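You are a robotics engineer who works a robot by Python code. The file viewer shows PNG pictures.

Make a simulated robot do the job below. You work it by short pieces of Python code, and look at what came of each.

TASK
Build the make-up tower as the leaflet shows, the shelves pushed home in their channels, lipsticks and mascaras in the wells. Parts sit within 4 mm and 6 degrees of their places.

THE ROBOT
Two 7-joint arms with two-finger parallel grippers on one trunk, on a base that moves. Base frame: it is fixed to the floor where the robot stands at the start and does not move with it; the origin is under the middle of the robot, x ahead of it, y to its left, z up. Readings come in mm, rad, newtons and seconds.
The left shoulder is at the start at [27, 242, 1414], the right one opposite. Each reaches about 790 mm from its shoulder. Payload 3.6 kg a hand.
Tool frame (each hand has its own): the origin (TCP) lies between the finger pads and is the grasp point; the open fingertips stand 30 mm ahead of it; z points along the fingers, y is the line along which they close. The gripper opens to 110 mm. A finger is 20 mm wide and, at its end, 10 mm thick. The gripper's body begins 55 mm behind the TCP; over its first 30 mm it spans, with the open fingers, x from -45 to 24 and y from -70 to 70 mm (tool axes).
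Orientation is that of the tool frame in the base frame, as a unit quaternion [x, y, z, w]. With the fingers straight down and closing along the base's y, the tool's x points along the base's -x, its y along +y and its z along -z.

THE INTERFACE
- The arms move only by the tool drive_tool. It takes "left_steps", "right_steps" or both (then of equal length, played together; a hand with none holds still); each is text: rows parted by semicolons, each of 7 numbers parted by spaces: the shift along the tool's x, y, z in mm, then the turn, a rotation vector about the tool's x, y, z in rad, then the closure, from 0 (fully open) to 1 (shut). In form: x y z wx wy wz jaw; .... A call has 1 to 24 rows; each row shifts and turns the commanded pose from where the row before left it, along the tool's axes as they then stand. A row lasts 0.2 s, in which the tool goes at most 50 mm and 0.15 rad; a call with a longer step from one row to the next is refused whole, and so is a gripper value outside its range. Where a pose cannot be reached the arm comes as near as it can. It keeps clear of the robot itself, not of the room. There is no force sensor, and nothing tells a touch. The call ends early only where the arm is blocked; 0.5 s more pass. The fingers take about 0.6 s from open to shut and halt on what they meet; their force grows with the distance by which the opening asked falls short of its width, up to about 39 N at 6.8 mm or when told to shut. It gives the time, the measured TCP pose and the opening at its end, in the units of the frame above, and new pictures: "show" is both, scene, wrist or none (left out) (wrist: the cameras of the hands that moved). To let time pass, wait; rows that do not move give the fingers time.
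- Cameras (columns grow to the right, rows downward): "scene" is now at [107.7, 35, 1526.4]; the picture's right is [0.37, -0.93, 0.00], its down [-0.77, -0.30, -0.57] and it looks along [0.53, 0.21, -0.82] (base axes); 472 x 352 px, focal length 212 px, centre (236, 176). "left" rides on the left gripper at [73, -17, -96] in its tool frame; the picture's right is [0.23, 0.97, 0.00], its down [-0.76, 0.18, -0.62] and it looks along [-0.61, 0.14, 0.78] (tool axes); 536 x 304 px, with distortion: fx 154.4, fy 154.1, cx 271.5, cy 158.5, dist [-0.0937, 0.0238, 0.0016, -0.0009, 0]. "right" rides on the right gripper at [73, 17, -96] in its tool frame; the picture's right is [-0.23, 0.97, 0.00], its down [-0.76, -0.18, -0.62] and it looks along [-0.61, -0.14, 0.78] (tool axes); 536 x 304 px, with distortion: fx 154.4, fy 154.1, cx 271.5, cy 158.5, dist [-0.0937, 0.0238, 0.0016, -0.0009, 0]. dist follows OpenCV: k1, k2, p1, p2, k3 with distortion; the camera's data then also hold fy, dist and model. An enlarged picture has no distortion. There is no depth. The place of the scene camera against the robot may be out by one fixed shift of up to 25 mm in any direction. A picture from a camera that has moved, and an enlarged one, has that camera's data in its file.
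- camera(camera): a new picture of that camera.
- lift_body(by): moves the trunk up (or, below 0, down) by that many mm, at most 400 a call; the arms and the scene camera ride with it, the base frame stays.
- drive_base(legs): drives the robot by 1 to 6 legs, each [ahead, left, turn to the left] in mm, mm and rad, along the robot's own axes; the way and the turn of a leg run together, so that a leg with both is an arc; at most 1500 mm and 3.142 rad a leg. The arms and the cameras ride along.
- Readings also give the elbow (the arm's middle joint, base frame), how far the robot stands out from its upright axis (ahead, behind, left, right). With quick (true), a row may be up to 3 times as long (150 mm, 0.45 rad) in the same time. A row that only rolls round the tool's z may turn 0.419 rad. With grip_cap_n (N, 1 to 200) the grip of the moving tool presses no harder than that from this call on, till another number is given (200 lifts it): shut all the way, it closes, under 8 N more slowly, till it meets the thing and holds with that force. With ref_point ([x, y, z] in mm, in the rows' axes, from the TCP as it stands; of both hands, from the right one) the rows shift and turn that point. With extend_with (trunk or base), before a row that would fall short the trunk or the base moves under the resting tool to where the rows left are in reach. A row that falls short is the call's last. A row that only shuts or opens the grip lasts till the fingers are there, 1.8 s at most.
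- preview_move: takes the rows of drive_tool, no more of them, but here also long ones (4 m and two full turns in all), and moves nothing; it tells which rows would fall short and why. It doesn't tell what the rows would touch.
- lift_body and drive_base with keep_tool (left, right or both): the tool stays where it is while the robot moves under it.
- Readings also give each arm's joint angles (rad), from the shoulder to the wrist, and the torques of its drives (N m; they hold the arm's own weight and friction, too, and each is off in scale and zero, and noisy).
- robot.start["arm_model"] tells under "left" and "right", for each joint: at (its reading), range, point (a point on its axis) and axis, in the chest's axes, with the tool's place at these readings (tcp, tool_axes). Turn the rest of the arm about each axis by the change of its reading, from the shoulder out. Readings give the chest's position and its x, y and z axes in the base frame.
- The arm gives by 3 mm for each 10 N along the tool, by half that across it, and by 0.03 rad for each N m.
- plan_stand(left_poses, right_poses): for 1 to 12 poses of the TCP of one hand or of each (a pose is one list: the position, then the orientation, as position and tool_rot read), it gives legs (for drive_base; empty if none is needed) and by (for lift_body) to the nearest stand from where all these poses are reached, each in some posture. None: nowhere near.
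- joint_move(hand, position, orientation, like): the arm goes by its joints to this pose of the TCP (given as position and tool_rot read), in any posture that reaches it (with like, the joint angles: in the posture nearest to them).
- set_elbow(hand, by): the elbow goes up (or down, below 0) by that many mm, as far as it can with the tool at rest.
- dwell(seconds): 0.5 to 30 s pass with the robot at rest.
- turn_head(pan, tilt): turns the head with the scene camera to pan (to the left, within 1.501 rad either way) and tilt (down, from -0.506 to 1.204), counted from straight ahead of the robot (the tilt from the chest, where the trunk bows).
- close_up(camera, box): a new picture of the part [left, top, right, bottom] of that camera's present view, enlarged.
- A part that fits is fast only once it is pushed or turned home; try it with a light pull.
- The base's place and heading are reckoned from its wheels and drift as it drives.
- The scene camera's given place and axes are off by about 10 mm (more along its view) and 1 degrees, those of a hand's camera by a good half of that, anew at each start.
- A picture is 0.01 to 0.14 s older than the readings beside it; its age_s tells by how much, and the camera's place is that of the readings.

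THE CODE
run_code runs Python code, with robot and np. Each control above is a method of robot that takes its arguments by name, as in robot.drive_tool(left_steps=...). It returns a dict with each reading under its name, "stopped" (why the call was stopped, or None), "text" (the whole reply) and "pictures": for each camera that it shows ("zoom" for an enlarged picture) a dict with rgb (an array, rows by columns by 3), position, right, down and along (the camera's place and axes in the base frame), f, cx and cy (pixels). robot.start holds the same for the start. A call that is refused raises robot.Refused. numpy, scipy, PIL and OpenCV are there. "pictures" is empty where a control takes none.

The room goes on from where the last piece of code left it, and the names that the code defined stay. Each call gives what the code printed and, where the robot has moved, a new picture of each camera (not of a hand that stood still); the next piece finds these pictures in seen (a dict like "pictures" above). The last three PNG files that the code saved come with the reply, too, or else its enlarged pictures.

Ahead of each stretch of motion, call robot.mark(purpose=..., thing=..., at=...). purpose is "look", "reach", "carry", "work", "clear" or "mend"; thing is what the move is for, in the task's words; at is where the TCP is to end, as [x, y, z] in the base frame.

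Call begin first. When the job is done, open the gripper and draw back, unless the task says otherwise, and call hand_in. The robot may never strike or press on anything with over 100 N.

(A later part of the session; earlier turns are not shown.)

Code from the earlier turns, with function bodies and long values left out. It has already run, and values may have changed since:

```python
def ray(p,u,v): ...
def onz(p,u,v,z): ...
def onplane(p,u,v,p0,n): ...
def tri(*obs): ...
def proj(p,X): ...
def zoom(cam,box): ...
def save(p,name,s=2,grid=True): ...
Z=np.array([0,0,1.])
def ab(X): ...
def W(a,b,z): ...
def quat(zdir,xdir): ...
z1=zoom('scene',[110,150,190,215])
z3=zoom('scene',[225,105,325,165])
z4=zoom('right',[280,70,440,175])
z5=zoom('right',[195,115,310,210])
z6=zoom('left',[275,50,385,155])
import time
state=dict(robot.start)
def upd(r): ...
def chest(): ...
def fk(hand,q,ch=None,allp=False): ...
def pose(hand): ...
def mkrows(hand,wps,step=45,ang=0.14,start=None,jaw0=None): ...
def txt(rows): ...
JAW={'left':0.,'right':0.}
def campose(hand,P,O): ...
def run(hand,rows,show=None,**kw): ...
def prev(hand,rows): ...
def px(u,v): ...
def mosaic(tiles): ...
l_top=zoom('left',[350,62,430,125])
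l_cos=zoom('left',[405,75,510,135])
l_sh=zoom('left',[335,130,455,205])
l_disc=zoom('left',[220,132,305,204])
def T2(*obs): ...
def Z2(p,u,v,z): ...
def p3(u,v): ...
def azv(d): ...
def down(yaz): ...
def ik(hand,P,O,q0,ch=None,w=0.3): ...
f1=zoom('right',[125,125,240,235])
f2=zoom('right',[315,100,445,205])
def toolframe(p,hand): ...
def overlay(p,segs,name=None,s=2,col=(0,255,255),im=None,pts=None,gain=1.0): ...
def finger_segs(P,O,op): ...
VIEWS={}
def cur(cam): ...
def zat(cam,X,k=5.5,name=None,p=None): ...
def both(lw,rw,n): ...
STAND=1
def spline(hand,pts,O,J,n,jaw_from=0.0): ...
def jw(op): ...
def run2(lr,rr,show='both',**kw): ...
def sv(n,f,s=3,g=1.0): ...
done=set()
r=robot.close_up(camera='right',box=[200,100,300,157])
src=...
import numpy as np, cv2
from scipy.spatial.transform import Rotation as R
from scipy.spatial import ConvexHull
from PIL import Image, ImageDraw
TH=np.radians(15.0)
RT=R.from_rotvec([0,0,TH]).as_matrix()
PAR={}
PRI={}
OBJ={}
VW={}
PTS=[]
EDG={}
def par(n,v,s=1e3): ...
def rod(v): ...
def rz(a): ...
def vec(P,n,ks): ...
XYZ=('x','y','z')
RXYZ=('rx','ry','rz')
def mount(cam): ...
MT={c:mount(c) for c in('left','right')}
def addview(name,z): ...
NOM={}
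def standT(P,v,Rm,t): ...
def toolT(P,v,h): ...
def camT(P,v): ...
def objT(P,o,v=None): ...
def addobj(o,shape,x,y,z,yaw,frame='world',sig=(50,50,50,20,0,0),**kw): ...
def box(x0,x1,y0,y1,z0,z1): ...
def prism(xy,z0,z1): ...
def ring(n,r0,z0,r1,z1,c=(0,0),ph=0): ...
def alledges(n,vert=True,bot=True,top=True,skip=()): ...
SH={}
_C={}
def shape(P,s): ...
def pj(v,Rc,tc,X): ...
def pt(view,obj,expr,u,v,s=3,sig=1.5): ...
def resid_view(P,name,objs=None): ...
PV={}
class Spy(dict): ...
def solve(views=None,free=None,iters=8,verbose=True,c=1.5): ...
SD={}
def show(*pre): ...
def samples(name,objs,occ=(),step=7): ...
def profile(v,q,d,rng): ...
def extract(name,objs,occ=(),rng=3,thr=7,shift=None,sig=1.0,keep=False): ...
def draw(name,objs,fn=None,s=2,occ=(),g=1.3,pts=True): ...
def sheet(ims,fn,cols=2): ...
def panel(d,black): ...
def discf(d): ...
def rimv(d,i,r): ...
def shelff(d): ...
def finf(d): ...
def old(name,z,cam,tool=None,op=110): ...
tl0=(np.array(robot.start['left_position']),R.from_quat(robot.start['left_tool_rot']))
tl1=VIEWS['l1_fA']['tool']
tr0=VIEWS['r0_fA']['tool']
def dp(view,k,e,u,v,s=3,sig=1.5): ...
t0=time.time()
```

```python
SHELF=['n0','n1','n2','n3','f0','f1','f2','f3']
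def own(v):
    o=[];f=[]
    for h in v['T']:
        f+=[h[0]+'fA',h[0]+'fB'];o.append(h[0]+'body')
    return f,o
def ext(name,objs,occ=(),fing=True,**kw):
    f,o=own(VW[name])
    extract(name,list(objs)+(f if fing else []),list(occ)+o+([] if fing else f),**kw)
STAT=['disc','pink','black']+SHELF
t0=time.time()
for rnd,rng in enumerate((4,3,2)):
    for n_ in VW:
        if n_ in('s1_disc0',): continue
        ext(n_,STAT,rng=rng,sig=1.3 if VW[n_]['cam']!='left' else 2.0)
    solve(iters=4,verbose=rnd==2,c=0.8)
print(time.time()-t0)
show('cright','cleft','cscene','sshift','st0','P','D','S','F','mat','disc','pink','black','n0','n1','n2','n3','f0','f1','f2','f3')
def dr(n_,objs,**kw):
    f,o=own(VW[n_]);return draw(n_,list(objs)+f,occ=o,**kw)
sheet([dr(n_,STAT) for n_ in('r2_f','r1_pink','l4_disc','l4_pink')],'a.png')
```

```text
{'r0_pinkTL': (491, 0.13), 'r0_mid': (729, 0.11), 'r0_blkTR': (282, 0.14), 'r0_mat': (294, 0.16), 'r0_disc': (255, 0.36), 'r0_fA': (394, 0.17), 'r0_fB': (520, 0.17), 'l1_fA': (55, 0.09), 'l1_fB': (89, 0.12), 's0_disc': (364, 0.18), 's0_pink': (539, 0.11), 'l2_disc': (56, 0.16), 'l2_pink': (265, 0.19), 'r1_disc': (325, 0.21), 'r1_ch0': (281, 0.44), 'r1_ch1': (221, 0.18), 'r1_ch2': (241, 0.15), 'r1_ch3': (278, 0.29), 'r1_pink': (842, 0.13), 'r1_blk': (9, 0.18), 'r1_mat': (299, 0.14), 'l3_disc': (181, 0.29), 'l3_pink': (162, 0.13), 's1_pink': (537, 0.07), 's1_blk': (448, 0.11), 's1_shA': (549, 0.06), 's1_shB': (605, 0.08), 's1_disc': (362, 0.42), 's1_top': (38, 0.05), 's1_cos': (15, 0.04), 'r2_blk': (484, 0.23), 'r2_blkR': (314, 0.21), 'r2_mid': (189, 0.25), 'r2_f': (594, 0.25), 'r2_sh1': (437, 0.12), 'r2_sh2': (196, 0.05), 'r2_sh3': (366, 0.1), 'r2_top': (9, 0.1), 'l4_disc': (331, 0.4), 'l4_pink': (326, 0.22), 'z1': (342, 0.16), 'z3': (114, 0.09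), 'z6': (160, 0.27), 'l_disc': (128, 0.32), 'l_sh': (207, 0.18), 'f1': (192, 0.24), 'f2': (364, 0.16), 'z4': (437, 0.14), 'z5': (553, 0.14)}
21.97216820716858
cright x=1.35(0.14) y=-0.13(0.22) z=6.59(0.28) rx=4.72(0.92) ry=2.78(0.87) rz=2.73(0.60)
cleft x=-1.77(0.15) y=-2.79(0.23) z=3.78(0.29) rx=0.59(0.88) ry=-7.40(0.88) rz=-7.55(0.79)
cscene x=-6.36(1.45) y=9.48(5.67) z=-0.48(7.41) rx=6.88(1.12) ry=12.72(1.18) rz=-1.67(1.13)
sshift x=-5.92(1.27) y=3.26(1.44) z=-10.19(9.25)
st0 x=-1.81(0.51) y=-3.93(0.54) rz=-10.83(0.91)
P w=99.91(0.08) h=179.55(0.21) t=5.00(0.03) c=1.74(0.13) s=3.01(0.05) sc=5.88(0.12) xi=20.16(0.06) xo=97.52(0.09) z1=59.92(0.14) z2=119.85(0.17) tl=4.02(0.08) pl=9.91(0.03) pu=4.73(0.03) g=4.87(0.08) tu=2.76(0.06)
D ri=34.81(0.11) ro=104.56(0.12) rb=100.50(3.00) hw=5.60(0.03) hh=14.07(0.07) hb=13.57(0.19) g=3.27(0.13) R=114.96(0.08) cb=1.96(0.05) th=12.00(3.00)
S L=93.57(0.26) c=5.94(0.14) ft=3.52(0.18) o=-0.28(0.26) R=94.02(0.33) rt=3.57(0.04) a0=9.13(0.14) hr=19.56(0.16)
F w=9.80(0.06) e=0.85(0.07) z=29.64(0.28) w2=9.87(0.27)
mat z=859.13(0.41)
disc x=494.17(0.35) y=353.26(0.34) z=871.06(0.37) yaw=-16.43(0.05)
pink x=375.96(0.36) y=-5.17(0.35) yaw=90.34(0.04) rx=0.01(0.03)
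black x=377.16(0.44) y=-218.83(0.42) yaw=90.32(0.04) rx=0.03(0.03)
n0 x=512.85(0.40) y=-0.27(0.39) yaw=90.42(0.14)
n1 x=513.41(0.43) y=-105.20(0.42) yaw=90.36(0.13)
n2 x=513.99(0.46) y=-209.99(0.45) yaw=90.34(0.11)
n3 x=514.54(0.51) y=-314.78(0.49) yaw=90.32(0.08)
f0 x=627.69(0.48) y=0.46(0.46) yaw=90.46(0.23)
f1 x=628.26(0.47) y=-104.35(0.45) yaw=90.42(0.12)
f2 x=628.87(0.50) y=-209.27(0.48) yaw=90.37(0.12)
f3 x=629.42(0.55) y=-314.10(0.52) yaw=90.35(0.09)
at 17 s; pictures: none, as the robot has not moved
```

View /workdir/runs/start0/a.png

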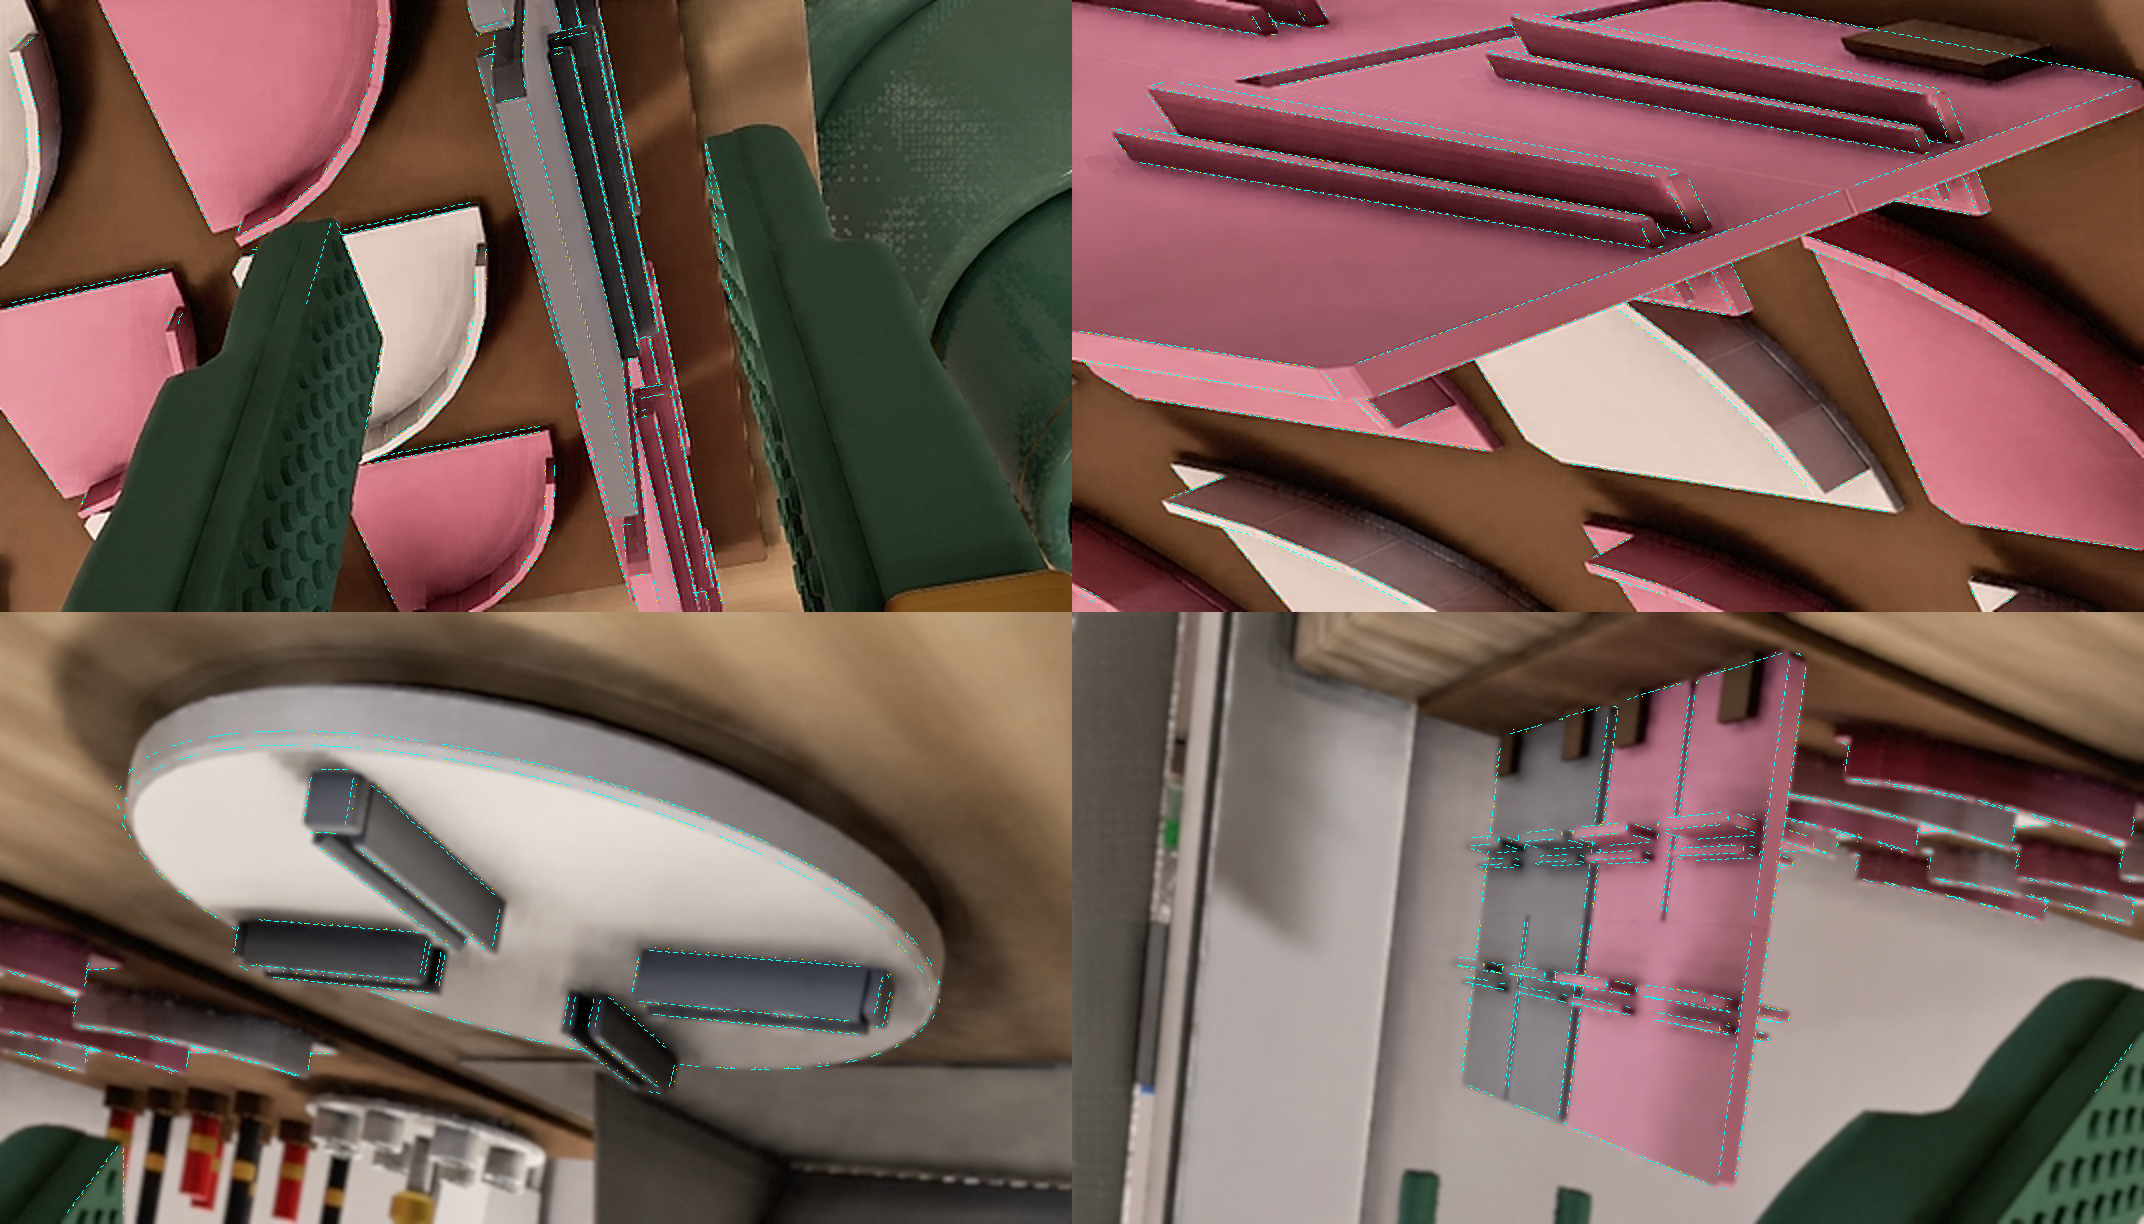

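```python
for n_ in EDG: EDG[n_].pop('disc',None)
solve(iters=5,verbose=False,c=0.8);show('disc','D')
def backz(name,u,v,z,s=3):
    V=VW[name];Rc,tc=camT(PAR,V);d=Rc@np.array([((u-(s-1)/2)/s-V['cx'])/V['f'],((v-(s-1)/2)/s-V['cy'])/V['f'],1]);return RT.T@(tc+d*(z-tc[2])/d[2])
c0=vec(PAR,'disc',XYZ)
print([np.linalg.norm(backz('s1_disc',*uv,c0[2])-c0).round(1) for uv in[(620,996),(174,580),(1000,866),(1240,540),(500,75)]],[np.linalg.norm(backz('l4_disc',*uv,c0[2])-c0).round(1) for uv in[(430,207),(800,248),(1200,405),(1150,683),(200,310)]])
```

```text
disc x=494.24(0.44) y=353.93(0.40) z=872.14(0.46) yaw=-16.52(0.13)
D ri=34.98(0.23) ro=104.26(0.24) rb=100.50(3.00) hw=6.60(0.16) hh=13.13(0.51) hb=11.18(0.52) g=3.00(1.00) R=116.00(4.00) cb=2.00(1.00) th=12.00(3.00)
[np.float64(112.4), np.float64(112.1), np.float64(111.1), np.float64(112.0), np.float64(113.3)] [np.float64(113.7), np.float64(115.3), np.float64(111.5), np.float64(110.3), np.float64(112.6)]
at 17 s; pictures: none, as the robot has not moved
```

```python
par('D.R',112.3,2);par('D.cb',2.5,1);par('D.g',2.9,0.3);PAR['D.hh']=13.5;PAR['D.hb']=12;PAR['D.hw']=6.8;PAR['disc.z']=872.8
for rnd,rng in enumerate((4,3,2)):
    for n_ in VW:
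        if n_ in('s1_disc0',): continue
        ext(n_,STAT,rng=rng,sig=1.3 if VW[n_]['cam']!='left' else 2.0)
    solve(iters=4,verbose=rnd==2,c=0.8)
show('cright','cleft','cscene','sshift','st0','P','D','S','F','mat','disc','pink','black','n0','n1','n2','n3','f0','f1','f2','f3')
sheet([dr(n_,STAT,s=2).resize((900,int(900*VW[n_]['rgb'].shape[0]/VW[n_]['rgb'].shape[1]))) for n_ in('r1_ch2','l4_disc','r1_ch3','s1_disc')],'a.png')
print({k:round(v,2) for k,v in PAR.items() if k.startswith('n_')})
```

```text
{'r0_pinkTL': (512, 0.1), 'r0_mid': (733, 0.1), 'r0_blkTR': (282, 0.14), 'r0_mat': (295, 0.15), 'r0_disc': (294, 0.2), 'r0_fA': (396, 0.18), 'r0_fB': (520, 0.17), 'l1_fA': (58, 0.11), 'l1_fB': (91, 0.09), 's0_disc': (398, 0.18), 's0_pink': (528, 0.1), 'l2_disc': (60, 0.28), 'l2_pink': (267, 0.15), 'r1_disc': (334, 0.24), 'r1_ch0': (256, 0.07), 'r1_ch1': (216, 0.31), 'r1_ch2': (253, 0.19), 'r1_ch3': (282, 0.31), 'r1_pink': (834, 0.12), 'r1_blk': (9, 0.32), 'r1_mat': (295, 0.14), 'l3_disc': (152, 0.22), 'l3_pink': (160, 0.13), 's1_pink': (540, 0.07), 's1_blk': (451, 0.1), 's1_shA': (550, 0.06), 's1_shB': (608, 0.08), 's1_disc': (360, 0.21), 's1_top': (38, 0.06), 's1_cos': (16, 0.06), 'r2_blk': (559, 0.19), 'r2_blkR': (314, 0.12), 'r2_mid': (209, 0.26), 'r2_f': (632, 0.22), 'r2_sh1': (437, 0.11), 'r2_sh2': (196, 0.05), 'r2_sh3': (368, 0.11), 'r2_top': (9, 0.14), 'l4_disc': (333, 0.15), 'l4_pink': (320, 0.2), 'z1': (380, 0.15), 'z3': (114, 0.07), 'z6': (144, 0.3), 'l_disc': (114, 0.42), 'l_sh': (203, 0.17), 'f1': (200, 0.24), 'f2': (369, 0.15), 'z4': (458, 0.12), 'z5': (569, 0.12)}
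cright x=1.30(0.14) y=-0.43(0.22) z=6.96(0.28) rx=4.19(0.92) ry=3.17(0.87) rz=2.45(0.60)
cleft x=-1.64(0.15) y=-2.77(0.23) z=4.14(0.28) rx=2.27(0.88) ry=-8.15(0.88) rz=-5.88(0.78)
cscene x=-6.18(1.44) y=9.87(5.67) z=-0.56(7.41) rx=7.12(1.12) ry=12.87(1.17) rz=-1.95(1.13)
sshift x=-5.94(1.27) y=3.82(1.44) z=-10.68(9.25)
st0 x=-2.05(0.51) y=-3.21(0.54) rz=-10.83(0.91)
P w=99.98(0.08) h=179.62(0.20) t=5.01(0.03) c=1.72(0.13) s=3.02(0.05) sc=5.89(0.12) xi=20.19(0.06) xo=97.58(0.09) z1=59.99(0.14) z2=119.94(0.17) tl=4.06(0.08) pl=9.95(0.02) pu=4.73(0.03) g=4.81(0.08) tu=2.76(0.06)
D ri=34.95(0.07) ro=104.52(0.11) rb=100.50(3.00) hw=6.48(0.03) hh=15.65(0.08) hb=11.76(0.16) g=2.99(0.10) R=112.95(0.08) cb=2.00(0.04) th=12.00(3.00)
S L=93.61(0.26) c=5.94(0.15) ft=3.61(0.17) o=-0.29(0.26) R=94.08(0.33) rt=3.57(0.04) a0=9.13(0.14) hr=19.62(0.15)
F w=9.79(0.06) e=0.80(0.07) z=29.93(0.28) w2=9.83(0.27)
mat z=858.14(0.40)
disc x=494.25(0.35) y=353.95(0.33) z=871.92(0.37) yaw=-16.69(0.05)
pink x=375.97(0.36) y=-4.78(0.35) yaw=90.37(0.04) rx=-0.03(0.03)
black x=377.29(0.44) y=-218.62(0.41) yaw=90.35(0.04) rx=-0.01(0.03)
n0 x=512.87(0.40) y=0.21(0.39) yaw=90.42(0.14)
n1 x=513.51(0.43) y=-104.75(0.42) yaw=90.41(0.13)
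n2 x=514.15(0.46) y=-209.64(0.45) yaw=90.36(0.11)
n3 x=514.73(0.51) y=-314.50(0.49) yaw=90.34(0.08)
f0 x=627.78(0.48) y=0.97(0.46) yaw=90.47(0.23)
f1 x=628.47(0.47) y=-103.89(0.44) yaw=90.45(0.12)
f2 x=629.12(0.50) y=-208.86(0.48) yaw=90.39(0.12)
f3 x=629.68(0.55) y=-313.77(0.52) yaw=90.37(0.09)
{'n_right_2838_-262_11404.x': np.float64(0.35), 'n_right_2838_-262_11404.y': np.float64(-0.03), 'n_right_2838_-262_11404.z': np.float64(-0.15), 'n_right_2838_-262_11404.rx': np.float64(-0.26), 'n_right_2838_-262_11404.ry': np.float64(0.19), 'n_right_2838_-262_11404.rz': np.float64(0.33), 'n_left_5980_5160_12359.x': np.float64(-0.63), 'n_left_5980_5160_12359.y': np.float64(-0.32), 'n_left_5980_5160_12359.z': np.float64(-0.02), 'n_left_5980_5160_12359.rx': np.float64(0.43), 'n_left_5980_5160_12359.ry': np.float64(0.95), 'n_left_5980_5160_12359.rz': np.float64(-0.1), 'n_s_1076_352_15260.x': np.float64(-0.3), 'n_s_1076_352_15260.y': np.float64(-0.04), 'n_s_1076_352_15260.z': np.float64(-0.33), 'n_s_1076_352_15260.rx': np.float64(-0.54), 'n_s_1076_352_15260.ry': np.float64(-0.45), 'n_s_1076_352_15260.rz': np.float64(-0.7), 'n_left_4295_4412_11976.x': np.float64(0.58), 'n_left_4295_4412_11976.y': np.float64(-0.02), 'n_left_4295_4412_11976.z': np.float64(-0.28), 'n_left_4295_4412_11976.rx': np.float64(-0.03), 'n_left_4295_4412_11976.ry': np.float64(-1.74), 'n_left_4295_4412_11976.rz': np.float64(-0.7), 'n_right_2035_4366_11404.x': np.float64(0.01), 'n_right_2035_4366_11404.y': np.float64(0.48), 'n_right_2035_4366_11404.z': np.float64(0.11), 'n_right_2035_4366_11404.rx': np.float64(0.62), 'n_right_2035_4366_11404.ry': np.float64(0.39), 'n_right_2035_4366_11404.rz': np.float64(0.76), 'n_left_191_8893_11981.x': np.float64(0.24), 'n_left_191_8893_11981.y': np.float64(0.22), 'n_left_191_8893_11981.z':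 np.float64(-0.01), 'n_left_191_8893_11981.rx': np.float64(-0.18), 'n_left_191_8893_11981.ry': np.float64(-0.7), 'n_left_191_8893_11981.rz': np.float64(1.57), 'n_s_840_2911_15367.x': np.float64(0.03), 'n_s_840_2911_15367.y': np.float64(0.15), 'n_s_840_2911_15367.z': np.float64(-0.09), 'n_s_840_2911_15367.rx': np.float64(0.12), 'n_s_840_2911_15367.ry': np.float64(-0.38), 'n_s_840_2911_15367.rz': np.float64(0.66), 'n_s_840_2900_15358.x': np.float64(-0.05), 'n_s_840_2900_15358.y': np.float64(-0.05), 'n_s_840_2900_15358.z': np.float64(0.43), 'n_s_840_2900_15358.rx': np.float64(0.56), 'n_s_840_2900_15358.ry': np.float64(-0.23), 'n_s_840_2900_15358.rz': np.float64(0.48), 'n_right_4162_-1037_11042.x': np.float64(0.09), 'n_right_4162_-1037_11042.y': np.float64(-0.46), 'n_right_4162_-1037_11042.z': np.float64(0.23), 'n_right_4162_-1037_11042.rx': np.float64(-0.16), 'n_right_4162_-1037_11042.ry': np.float64(0.21), 'n_right_4162_-1037_11042.rz': np.float64(-1.18), 'n_left_1494_6327_10001.x': np.float64(-0.33), 'n_left_1494_6327_10001.y': np.float64(-0.28), 'n_left_1494_6327_10001.z': np.float64(0.34), 'n_left_1494_6327_10001.rx': np.float64(-0.85), 'n_left_1494_6327_10001.ry': np.float64(-0.97), 'n_left_1494_6327_10001.rz': np.float64(-0.79), 'n_s_1077_350_15264.x': np.float64(0.23), 'n_s_1077_350_15264.y': np.float64(-0.03), 'n_s_1077_350_15264.z': np.float64(-0.07), 'n_s_1077_350_15264.rx': np.float64(-0.52), 'n_s_1077_350_15264.ry': np.float64(0.57), 'n_s_1077_350_15264.rz': np.float64(-0.45), 'n_left_3496_3232_11571.x': np.float64(-0.29), 'n_left_3496_3232_11571.y': np.float64(0.36), 'n_left_3496_3232_11571.z': np.float64(-0.21), 'n_left_3496_3232_11571.rx': np.float64(-0.25), 'n_left_3496_3232_11571.ry': np.float64(1.36), 'n_left_3496_3232_11571.rz': np.float64(0.19)}
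at 17 s; pictures: a.png
```

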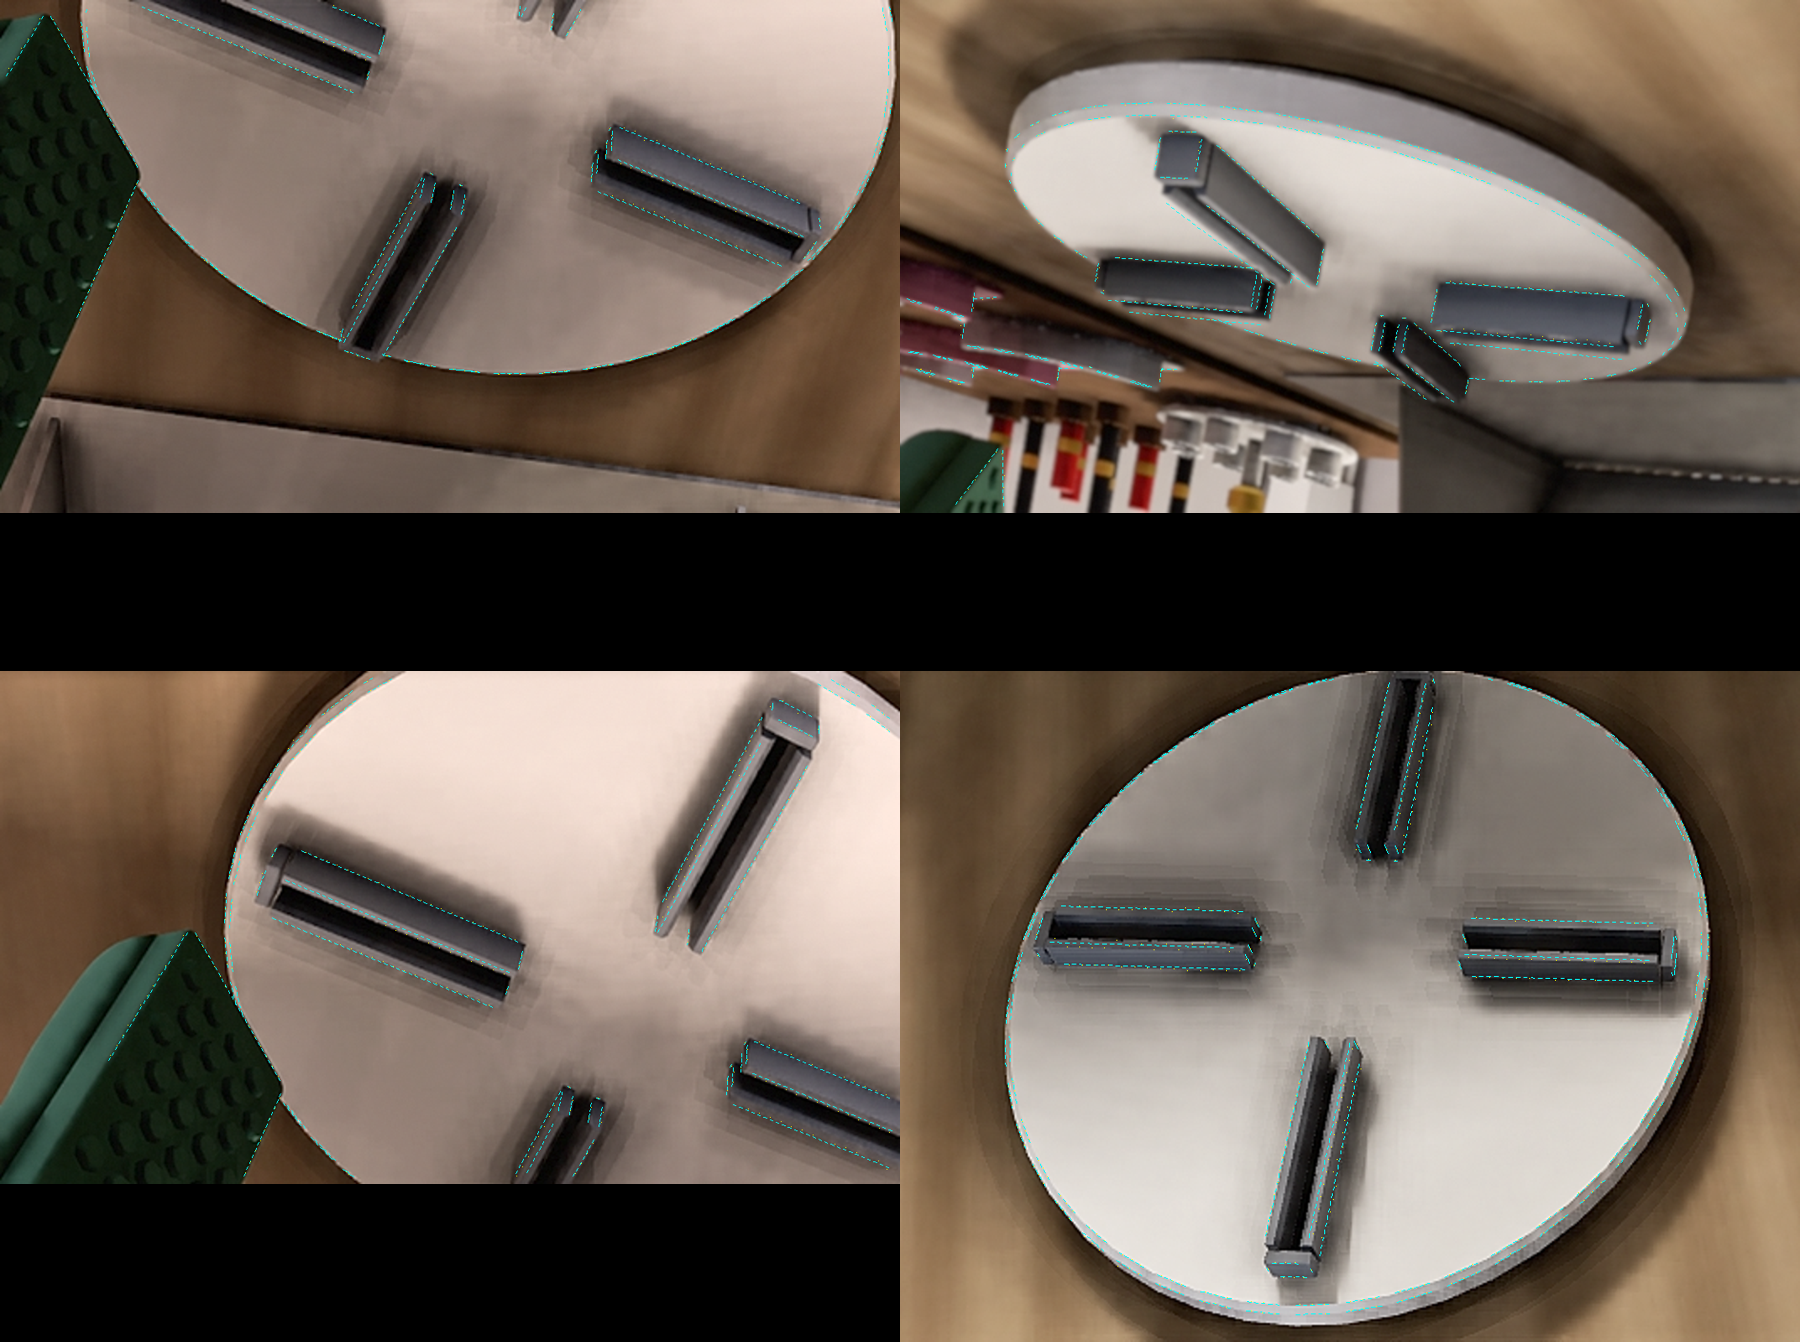

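```python
par('D.hh',13.2,0.02)
for rnd in range(2):
    for n_ in VW:
        if n_!='s1_disc0': ext(n_,STAT,rng=2,sig=1.3 if VW[n_]['cam']!='left' else 2.0)
    solve(iters=4,verbose=False,c=0.8)
show('disc','D','black','mat')
CNT=[0]
def corrected_pic(cam):
    p=cur(cam);z=dict(p,cam=cam,head=state['robot x, y, heading'][2],stand=STAND,tools={h:pose(h) for h in('left','right')},ops={h:state[h+'_opening'] for h in('left','right')})
    v=addview('_tmp',z);Rc,tc=camT(PAR,v);del VW['_tmp']
    q=dict(p);q.update(position=tc,right=Rc[:,0],down=Rc[:,1],along=Rc[:,2]);return q
def cap(cam,Xs,k=5.5):
    p=corrected_pic(cam);h,w=p['rgb'].shape[:2];out=[]
    for X in Xs:
        kk=k
        if isinstance(X,tuple): X,kk=X
        c=proj(p,X)[0];bw,bh=w/kk,h/kk
        x0=np.clip(c[0]-bw/2,0,w-bw);y0=np.clip(c[1]-bh/2,0,h-bh)
        z=zoom(cam,[round(x0),round(y0),round(x0+bw),round(y0+bh)])
        z.update(cam=cam,head=state['robot x, y, heading'][2],stand=STAND,tools={h_:pose(h_) for h_ in('left','right')},ops={h_:state[h_+'_opening'] for h_ in('left','right')})
        CNT[0]+=1;nm='%s%d'%(cam[0].upper(),CNT[0]);addview(nm,z);out.append(nm)
    return out
def true_pose(hand):
    p,o=pose(hand);key='n_%s_%d_%d_%d'%(hand,*np.round(p*10))
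    if key not in NOM: return p,o
    Rt,tt=toolT(PAR,{'T':{hand:key},'stand':STAND},hand);return tt,R.from_matrix(Rt)
def fitv(views,objs,free,occ=(),rngs=(5,3,2),verbose=True,shift=None):
    for i,rng in enumerate(rngs):
        for n_ in views: ext(n_,objs,occ,rng=rng,sig=1.3 if VW[n_]['cam']!='left' else 2.0,shift=shift if i==0 else None)
        solve(views,free=['n_']+[f+'.' for f in free],iters=4,verbose=verbose and i==len(rngs)-1,c=max(0.8,rng/3))
def shots(views,objs,fn='a.png',w=900,occ=(),g=1.3,cols=2):
    ims=[]
    for n_ in views:
        f,o=own(VW[n_]);im=draw(n_,list(objs)+f,occ=list(occ)+o,g=g) if objs is not None else Image.fromarray((255*(VW[n_]['rgb']/255.)**(1/g)).astype(np.uint8))
        ims.append(im.resize((w,int(w*im.size[1]/im.size[0])),Image.LANCZOS))
    sheet(ims,fn,min(cols,len(ims)))
def opt(o,X,v=None):
    if v is None: v=nowv()
    Ro,to=objT(PAR,o,v);return np.array(X,float)@Ro.T+to
def nowv():
    T={}
    for h in('left','right'):
        p,o=pose(h);key='n_%s_%d_%d_%d'%(h,*np.round(p*10));T[h]=key
        if key not in NOM: NOM[key]=(o.as_matrix(),p)
    return dict(T=T,stand=STAND,ops={h:state[h+'_opening'] for h in('left','right')})
def go(hand,wps,show=None,step=45,ang=0.14,**kw):
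    rows=mkrows(hand,wps,step=step,ang=ang,start=true_pose(hand));return run(hand,rows,show=show,**kw)
def tp(hand='right'):
    p,o=true_pose(hand);m=RT.T@o.as_matrix()
    print(hand,ab(p).round(2),'yaz %.2f'%(np.degrees(np.arctan2(m[1,1],m[0,1]))%360),'zdir',m[:,2].round(4),'op',state[hand+'_opening'])
def grip(hand,op,**kw):
    return run(hand,[np.r_[np.zeros(6),jw(op)]],**kw)
Pg=opt('black',[0,0,165]);Og=down(PAR['black.yaw']+90)
tp();robot.mark(purpose='reach',thing='black panel',at=list(Pg))
r=go('right',[(Pg,Og,jw(30),28)]);tp();print(ab(Pg))
vs=cap('right',[(Pg,4),(opt('black',[-60,0,180]),4),opt('n3',[40,40,0]),opt('f2',[40,40,0])],5)+cap('left',[(Pg-50*Z,6)])
fitv(vs,STAT,[]);tp();shots([vs[0],vs[-1]],STAT)
```

```text
disc x=494.45(0.35) y=353.98(0.33) z=872.15(0.36) yaw=-16.51(0.05)
D ri=34.98(0.06) ro=104.53(0.10) rb=100.50(3.00) hw=6.95(0.03) hh=13.24(0.02) hb=11.46(0.16) g=2.99(0.10) R=113.01(0.08) cb=2.08(0.04) th=12.00(3.00)
black x=377.49(0.44) y=-218.36(0.41) yaw=90.36(0.04) rx=-0.05(0.03)
mat z=858.23(0.40)
right [ 374.67 -208.02 1104.14] yaz 180.07 zdir [ 0.     0.001 -1.   ] op 45.1
right [ 379.93 -219.51 1024.8 ] yaz 180.11 zdir [-0.001  0.002 -1.   ] op 29.8
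[ 377.349 -218.363 1023.229]
{'R1': (371, 0.17), 'R2': (398, 0.08), 'R3': (295, 0.1), 'R4': (308, 0.09), 'L5': (316, 0.21)}
right [ 379.   -218.6  1024.15] yaz 180.14 zdir [-0.002  0.003 -1.   ] op 29.8
at 18 s; pictures: scene, right, a.png
```

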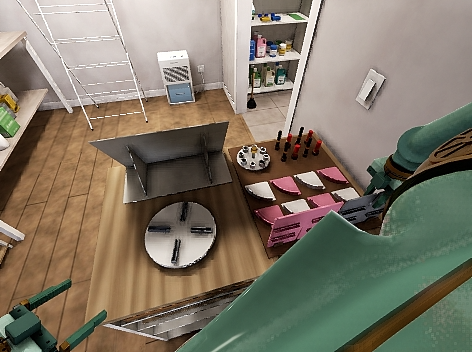

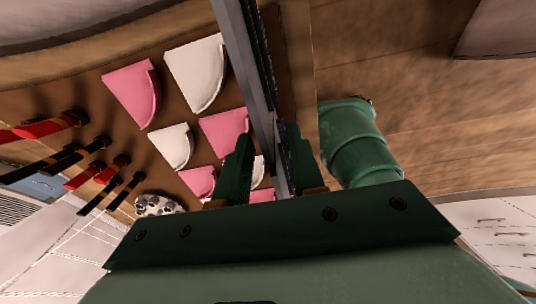

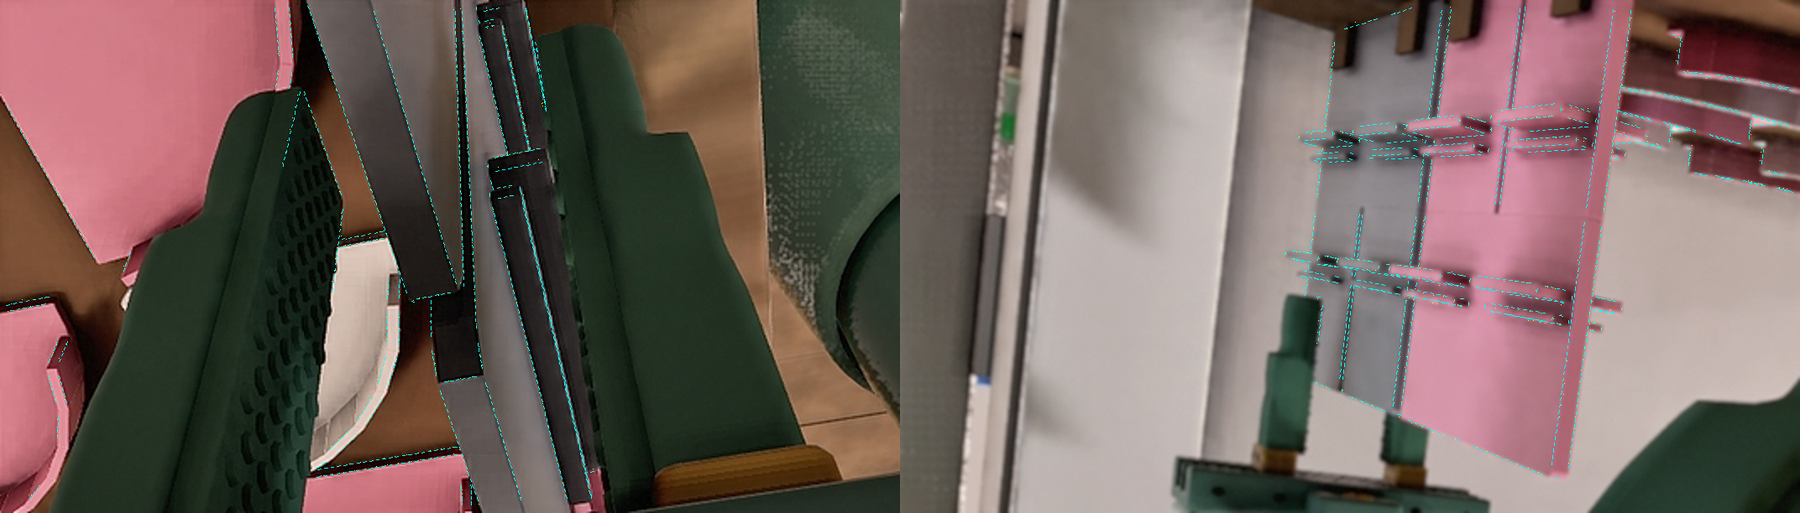

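```python
CMD={'right':[W(379.7,-218.3,1024.1),true_pose('right')[1]],'left':list(true_pose('left'))}
_run0=run
def adv(hand,rows):
    p,o=CMD[hand]
    for r_ in rows: p=p+o.apply(r_[:3]);o=o*R.from_rotvec(r_[3:6])
    CMD[hand]=[p,o]
def run(hand,rows,show=None,**kw):
    r=_run0(hand,rows,show=show,**kw);adv(hand,rows)
    if r['stopped']: CMD[hand]=list(pose(hand))
    return r
def goc(hand,wps,show=None,step=45,ang=0.14,**kw):
    rows=mkrows(hand,wps,step=step,ang=ang,start=tuple(CMD[hand]));return run(hand,rows,show=show,**kw)
def err(hand='right'):
    p,o=true_pose(hand);e=ab(p-CMD[hand][0]);er=RT.T@(o*CMD[hand][1].inv()).as_rotvec()*1e3
    print('  at',ab(p).round(2),'act-cmd',e.round(2),'mrad',er.round(1),'op',state[hand+'_opening']);return e
Pc=Pg+W(0.5,0,0.8)
rows=mkrows('right',[(Pc,Og,jw(18))],start=tuple(CMD['right']))+[np.r_[np.zeros(6),1.0]]
r=run('right',rows);err()
robot.mark(purpose='carry',thing='black panel',at=list(Pc+Z*40))
r=goc('right',[(Pc+Z*40,Og,1,14)]);err()
# the panel as held: frame R0 = panel axes in the tool frame
R0p=(Og.inv().as_matrix()@RT@rz(np.radians(PAR['black.yaw'])))
print(R0p.round(3))
R0p=np.round(R0p)
addobj('blackH','black',0,0,-165.8,0,frame='right',sig=(3,2,3,1,1,1),R0=R0p)
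vs=cap('right',[(pose('right')[0],4),(opt('blackH',[-60,0,180]),4),opt('blackH',[-50,0,60]),opt('f2',[40,40,0])],5)+cap('left',[(opt('blackH',[0,0,90]),6)])+cap('scene',[opt('blackH',[0,0,90])],5)
ST2=[o for o in STAT if o!='black']
fitv(vs,ST2+['blackH'],['blackH']);show('blackH');err();shots([vs[0],vs[-2]],ST2+['blackH'])
```

```text
at [ 377.22 -218.06 1024.6 ] act-cmd [-0.63  0.3   0.57] mrad [-3.2 -2.4  3. ] op 4.7
  at [ 377.08 -220.1  1063.6 ] act-cmd [-0.77 -1.73 -0.43] mrad [-4.4 -0.9  3. ] op 4.7
[[-1. -0.  0.]
 [-0.  1.  0.]
 [ 0.  0. -1.]]
{'R6': (257, 0.11), 'R7': (327, 0.16), 'R8': (252, 0.18), 'R9': (250, 0.1), 'L10': (299, 0.18), 'S11': (401, 0.1)}
blackH x=-0.05(0.25) y=-0.11(0.06) z=-165.88(0.20) yaw=-0.13(0.03) rx=-0.06(0.03) ry=-0.14(0.11)
  at [ 377.67 -219.04 1062.9 ] act-cmd [-0.18 -0.68 -1.13] mrad [-7.  -3.2  2.1] op 4.7
at 19 s; pictures: scene, right, a.png
```

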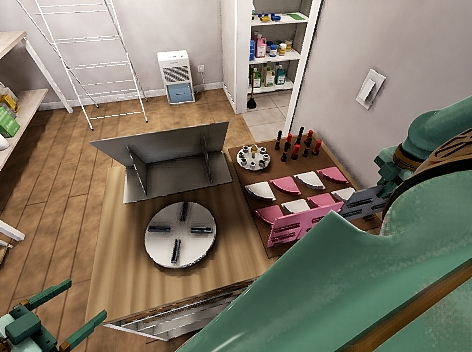

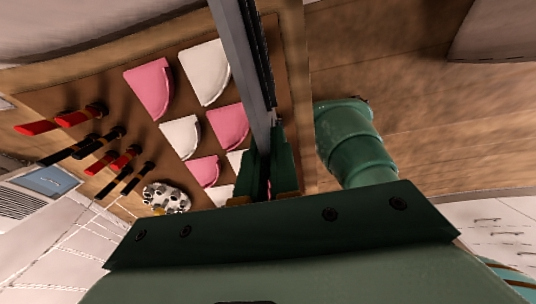

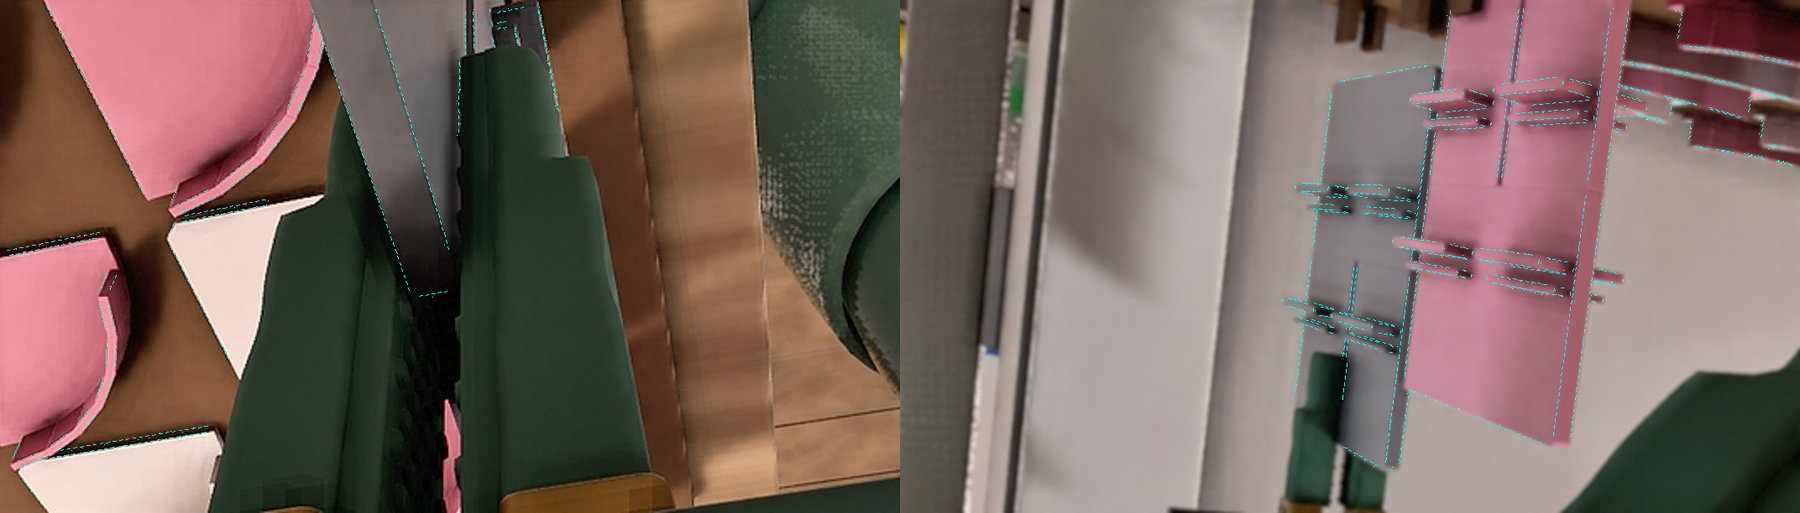

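```python
def intool(o):
    n=o;Rl=rz(np.radians(PAR[n+'.yaw']))@rod(np.radians([PAR[n+'.rx'],PAR[n+'.ry'],0]));R0_=OBJ[o]['R0']
    return R0_@Rl,R0_@vec(PAR,n,XYZ)
def toolfor(o,Rw,tw):
    Rl,tl=intool(o);Rt=Rw@Rl.T;return tw-Rt@tl,R.from_matrix(Rt)
def inframe(ref,xyz,yaw):
    Rd,td=objT(PAR,ref,nowv());return Rd@rz(np.radians(yaw)),td+Rd@np.array(xyz,float)
def rel(o,ref,yaw=0):
    v=nowv();Ro,to=objT(PAR,o,v);Rd,td=objT(PAR,ref,v);Rd=Rd@rz(np.radians(yaw))
    t=Rd.T@(to-td);a=np.degrees(R.from_matrix(Rd.T@Ro).as_rotvec());print('  rel',o,ref,t.round(2),'deg',a.round(2));return t,a
def smooth(hand,pts,O,J=None,step=42,ang=0.14,r=40,rot=(0.0,1.0),jaw=(0.0,1.0),ease=True):
    """polyline with rounded corners, from the commanded pose; turn and jaw spread over parts of the way"""
    p,o=CMD[hand];Q=[p]+[np.array(x,float) for x in pts];X=[Q[0]]
    for i in range(1,len(Q)-1):
        a=Q[i-1]-Q[i];b=Q[i+1]-Q[i];la=np.linalg.norm(a);lb=np.linalg.norm(b);ri=r[i-1] if isinstance(r,(list,tuple)) else r
        A=Q[i]+a/la*min(ri,la*(1 if i==1 else .5));B=Q[i]+b/lb*min(ri,lb*(1 if i==len(Q)-2 else .5))
        for t in np.linspace(0,1,12): X.append((1-t)**2*A+2*t*(1-t)*Q[i]+t*t*B)
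    X.append(Q[-1]);X=np.array(X);s=np.r_[0,np.cumsum(np.linalg.norm(np.diff(X,axis=0),axis=1)+1e-9)];Ln=s[-1]
    rv=O if isinstance(O,np.ndarray) else (o.inv()*O).as_rotvec();an=np.linalg.norm(rv)
    ss=np.linspace(0,Ln,600);f=ss/Ln;fr=np.clip((f-rot[0])/(rot[1]-rot[0]),0,1)
    vm=np.minimum(step,np.sqrt(12**2+2*14*np.minimum(ss,Ln-ss))) if ease else np.full(600,step)
    dt=np.maximum(np.diff(ss)/vm[1:],np.diff(fr)*an/ang);tt=np.r_[0,np.cumsum(dt)];n=int(np.ceil(tt[-1]))
    j0=JAW[hand];J=j0 if J is None else J;wps=[]
    for i in range(1,n+1):
        si=np.interp(i/n*tt[-1],tt,ss);Pn=np.array([np.interp(si,s,X[:,k]) for k in range(3)])
        wps.append((Pn,o*R.from_rotvec(rv*np.interp(si,ss,fr)),j0+(J-j0)*np.clip((si/Ln-jaw[0])/(jaw[1]-jaw[0]),0,1),1e6))
    return mkrows(hand,wps,ang=10,start=(p,o))
Pt,Ot=toolfor('blackH',*inframe('disc',[0,0,20],90))
rows=smooth('right',[W(455,-222,1085),W(480,150,1085),Pt+Z*28,Pt],Ot,r=[45,100,25],rot=(0.35,0.9))
print(len(rows),prev('right',rows),ab(Pt))
robot.mark(purpose='carry',thing='black panel',at=list(Pt))
r=run('right',rows);err()
def look_tower(zs=(20,),held=None):
    c=opt('disc',[0,0,0]);vs=[]
    for z in zs:
        vs+=cap('scene',[opt('disc',[0,55,z]),opt('disc',[0,-55,z])],6)+cap('left',[opt('disc',[0,0,z])],4.6)
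    return vs
vs=look_tower((15,110))+cap('right',[(pose('right')[0],4),opt('disc',[60,0,0]),opt('disc',[-60,0,0]),opt('disc',[0,-70,0])],5)
fitv(vs,['disc','blackH'],['blackH']);show('blackH');err();rel('blackH','disc',90);shots([vs[0],vs[1],vs[2],vs[-1]],['disc','blackH'])
```

```text
18 every row is in reach [ 494.64   354.401 1058.032]
  at [ 493.26  354.51 1056.2 ] act-cmd [-1.38  0.11 -1.83] mrad [-1.4 -3.6  1.3] op 4.7
{'S12': (598, 0.17), 'S13': (551, 0.14), 'L14': (352, 0.16), 'S15': (517, 0.16), 'S16': (601, 0.16), 'L17': (278, 0.22), 'R18': (88, 0.37), 'R19': (308, 0.24), 'R20': (293, 0.18), 'R21': (290, 0.17)}
blackH x=0.66(0.10) y=-0.08(0.03) z=-166.44(0.13) yaw=0.06(0.02) rx=-0.06(0.02) ry=-0.38(0.05)
  at [ 491.54  354.96 1056.26] act-cmd [-3.1   0.56 -1.77] mrad [-1.2 -3.1  3.2] op 4.7
  rel blackH disc [ 0.31  2.61 17.67] deg [-0.19 -0.22  0.38]
at 23 s; pictures: scene, right, a.png
```

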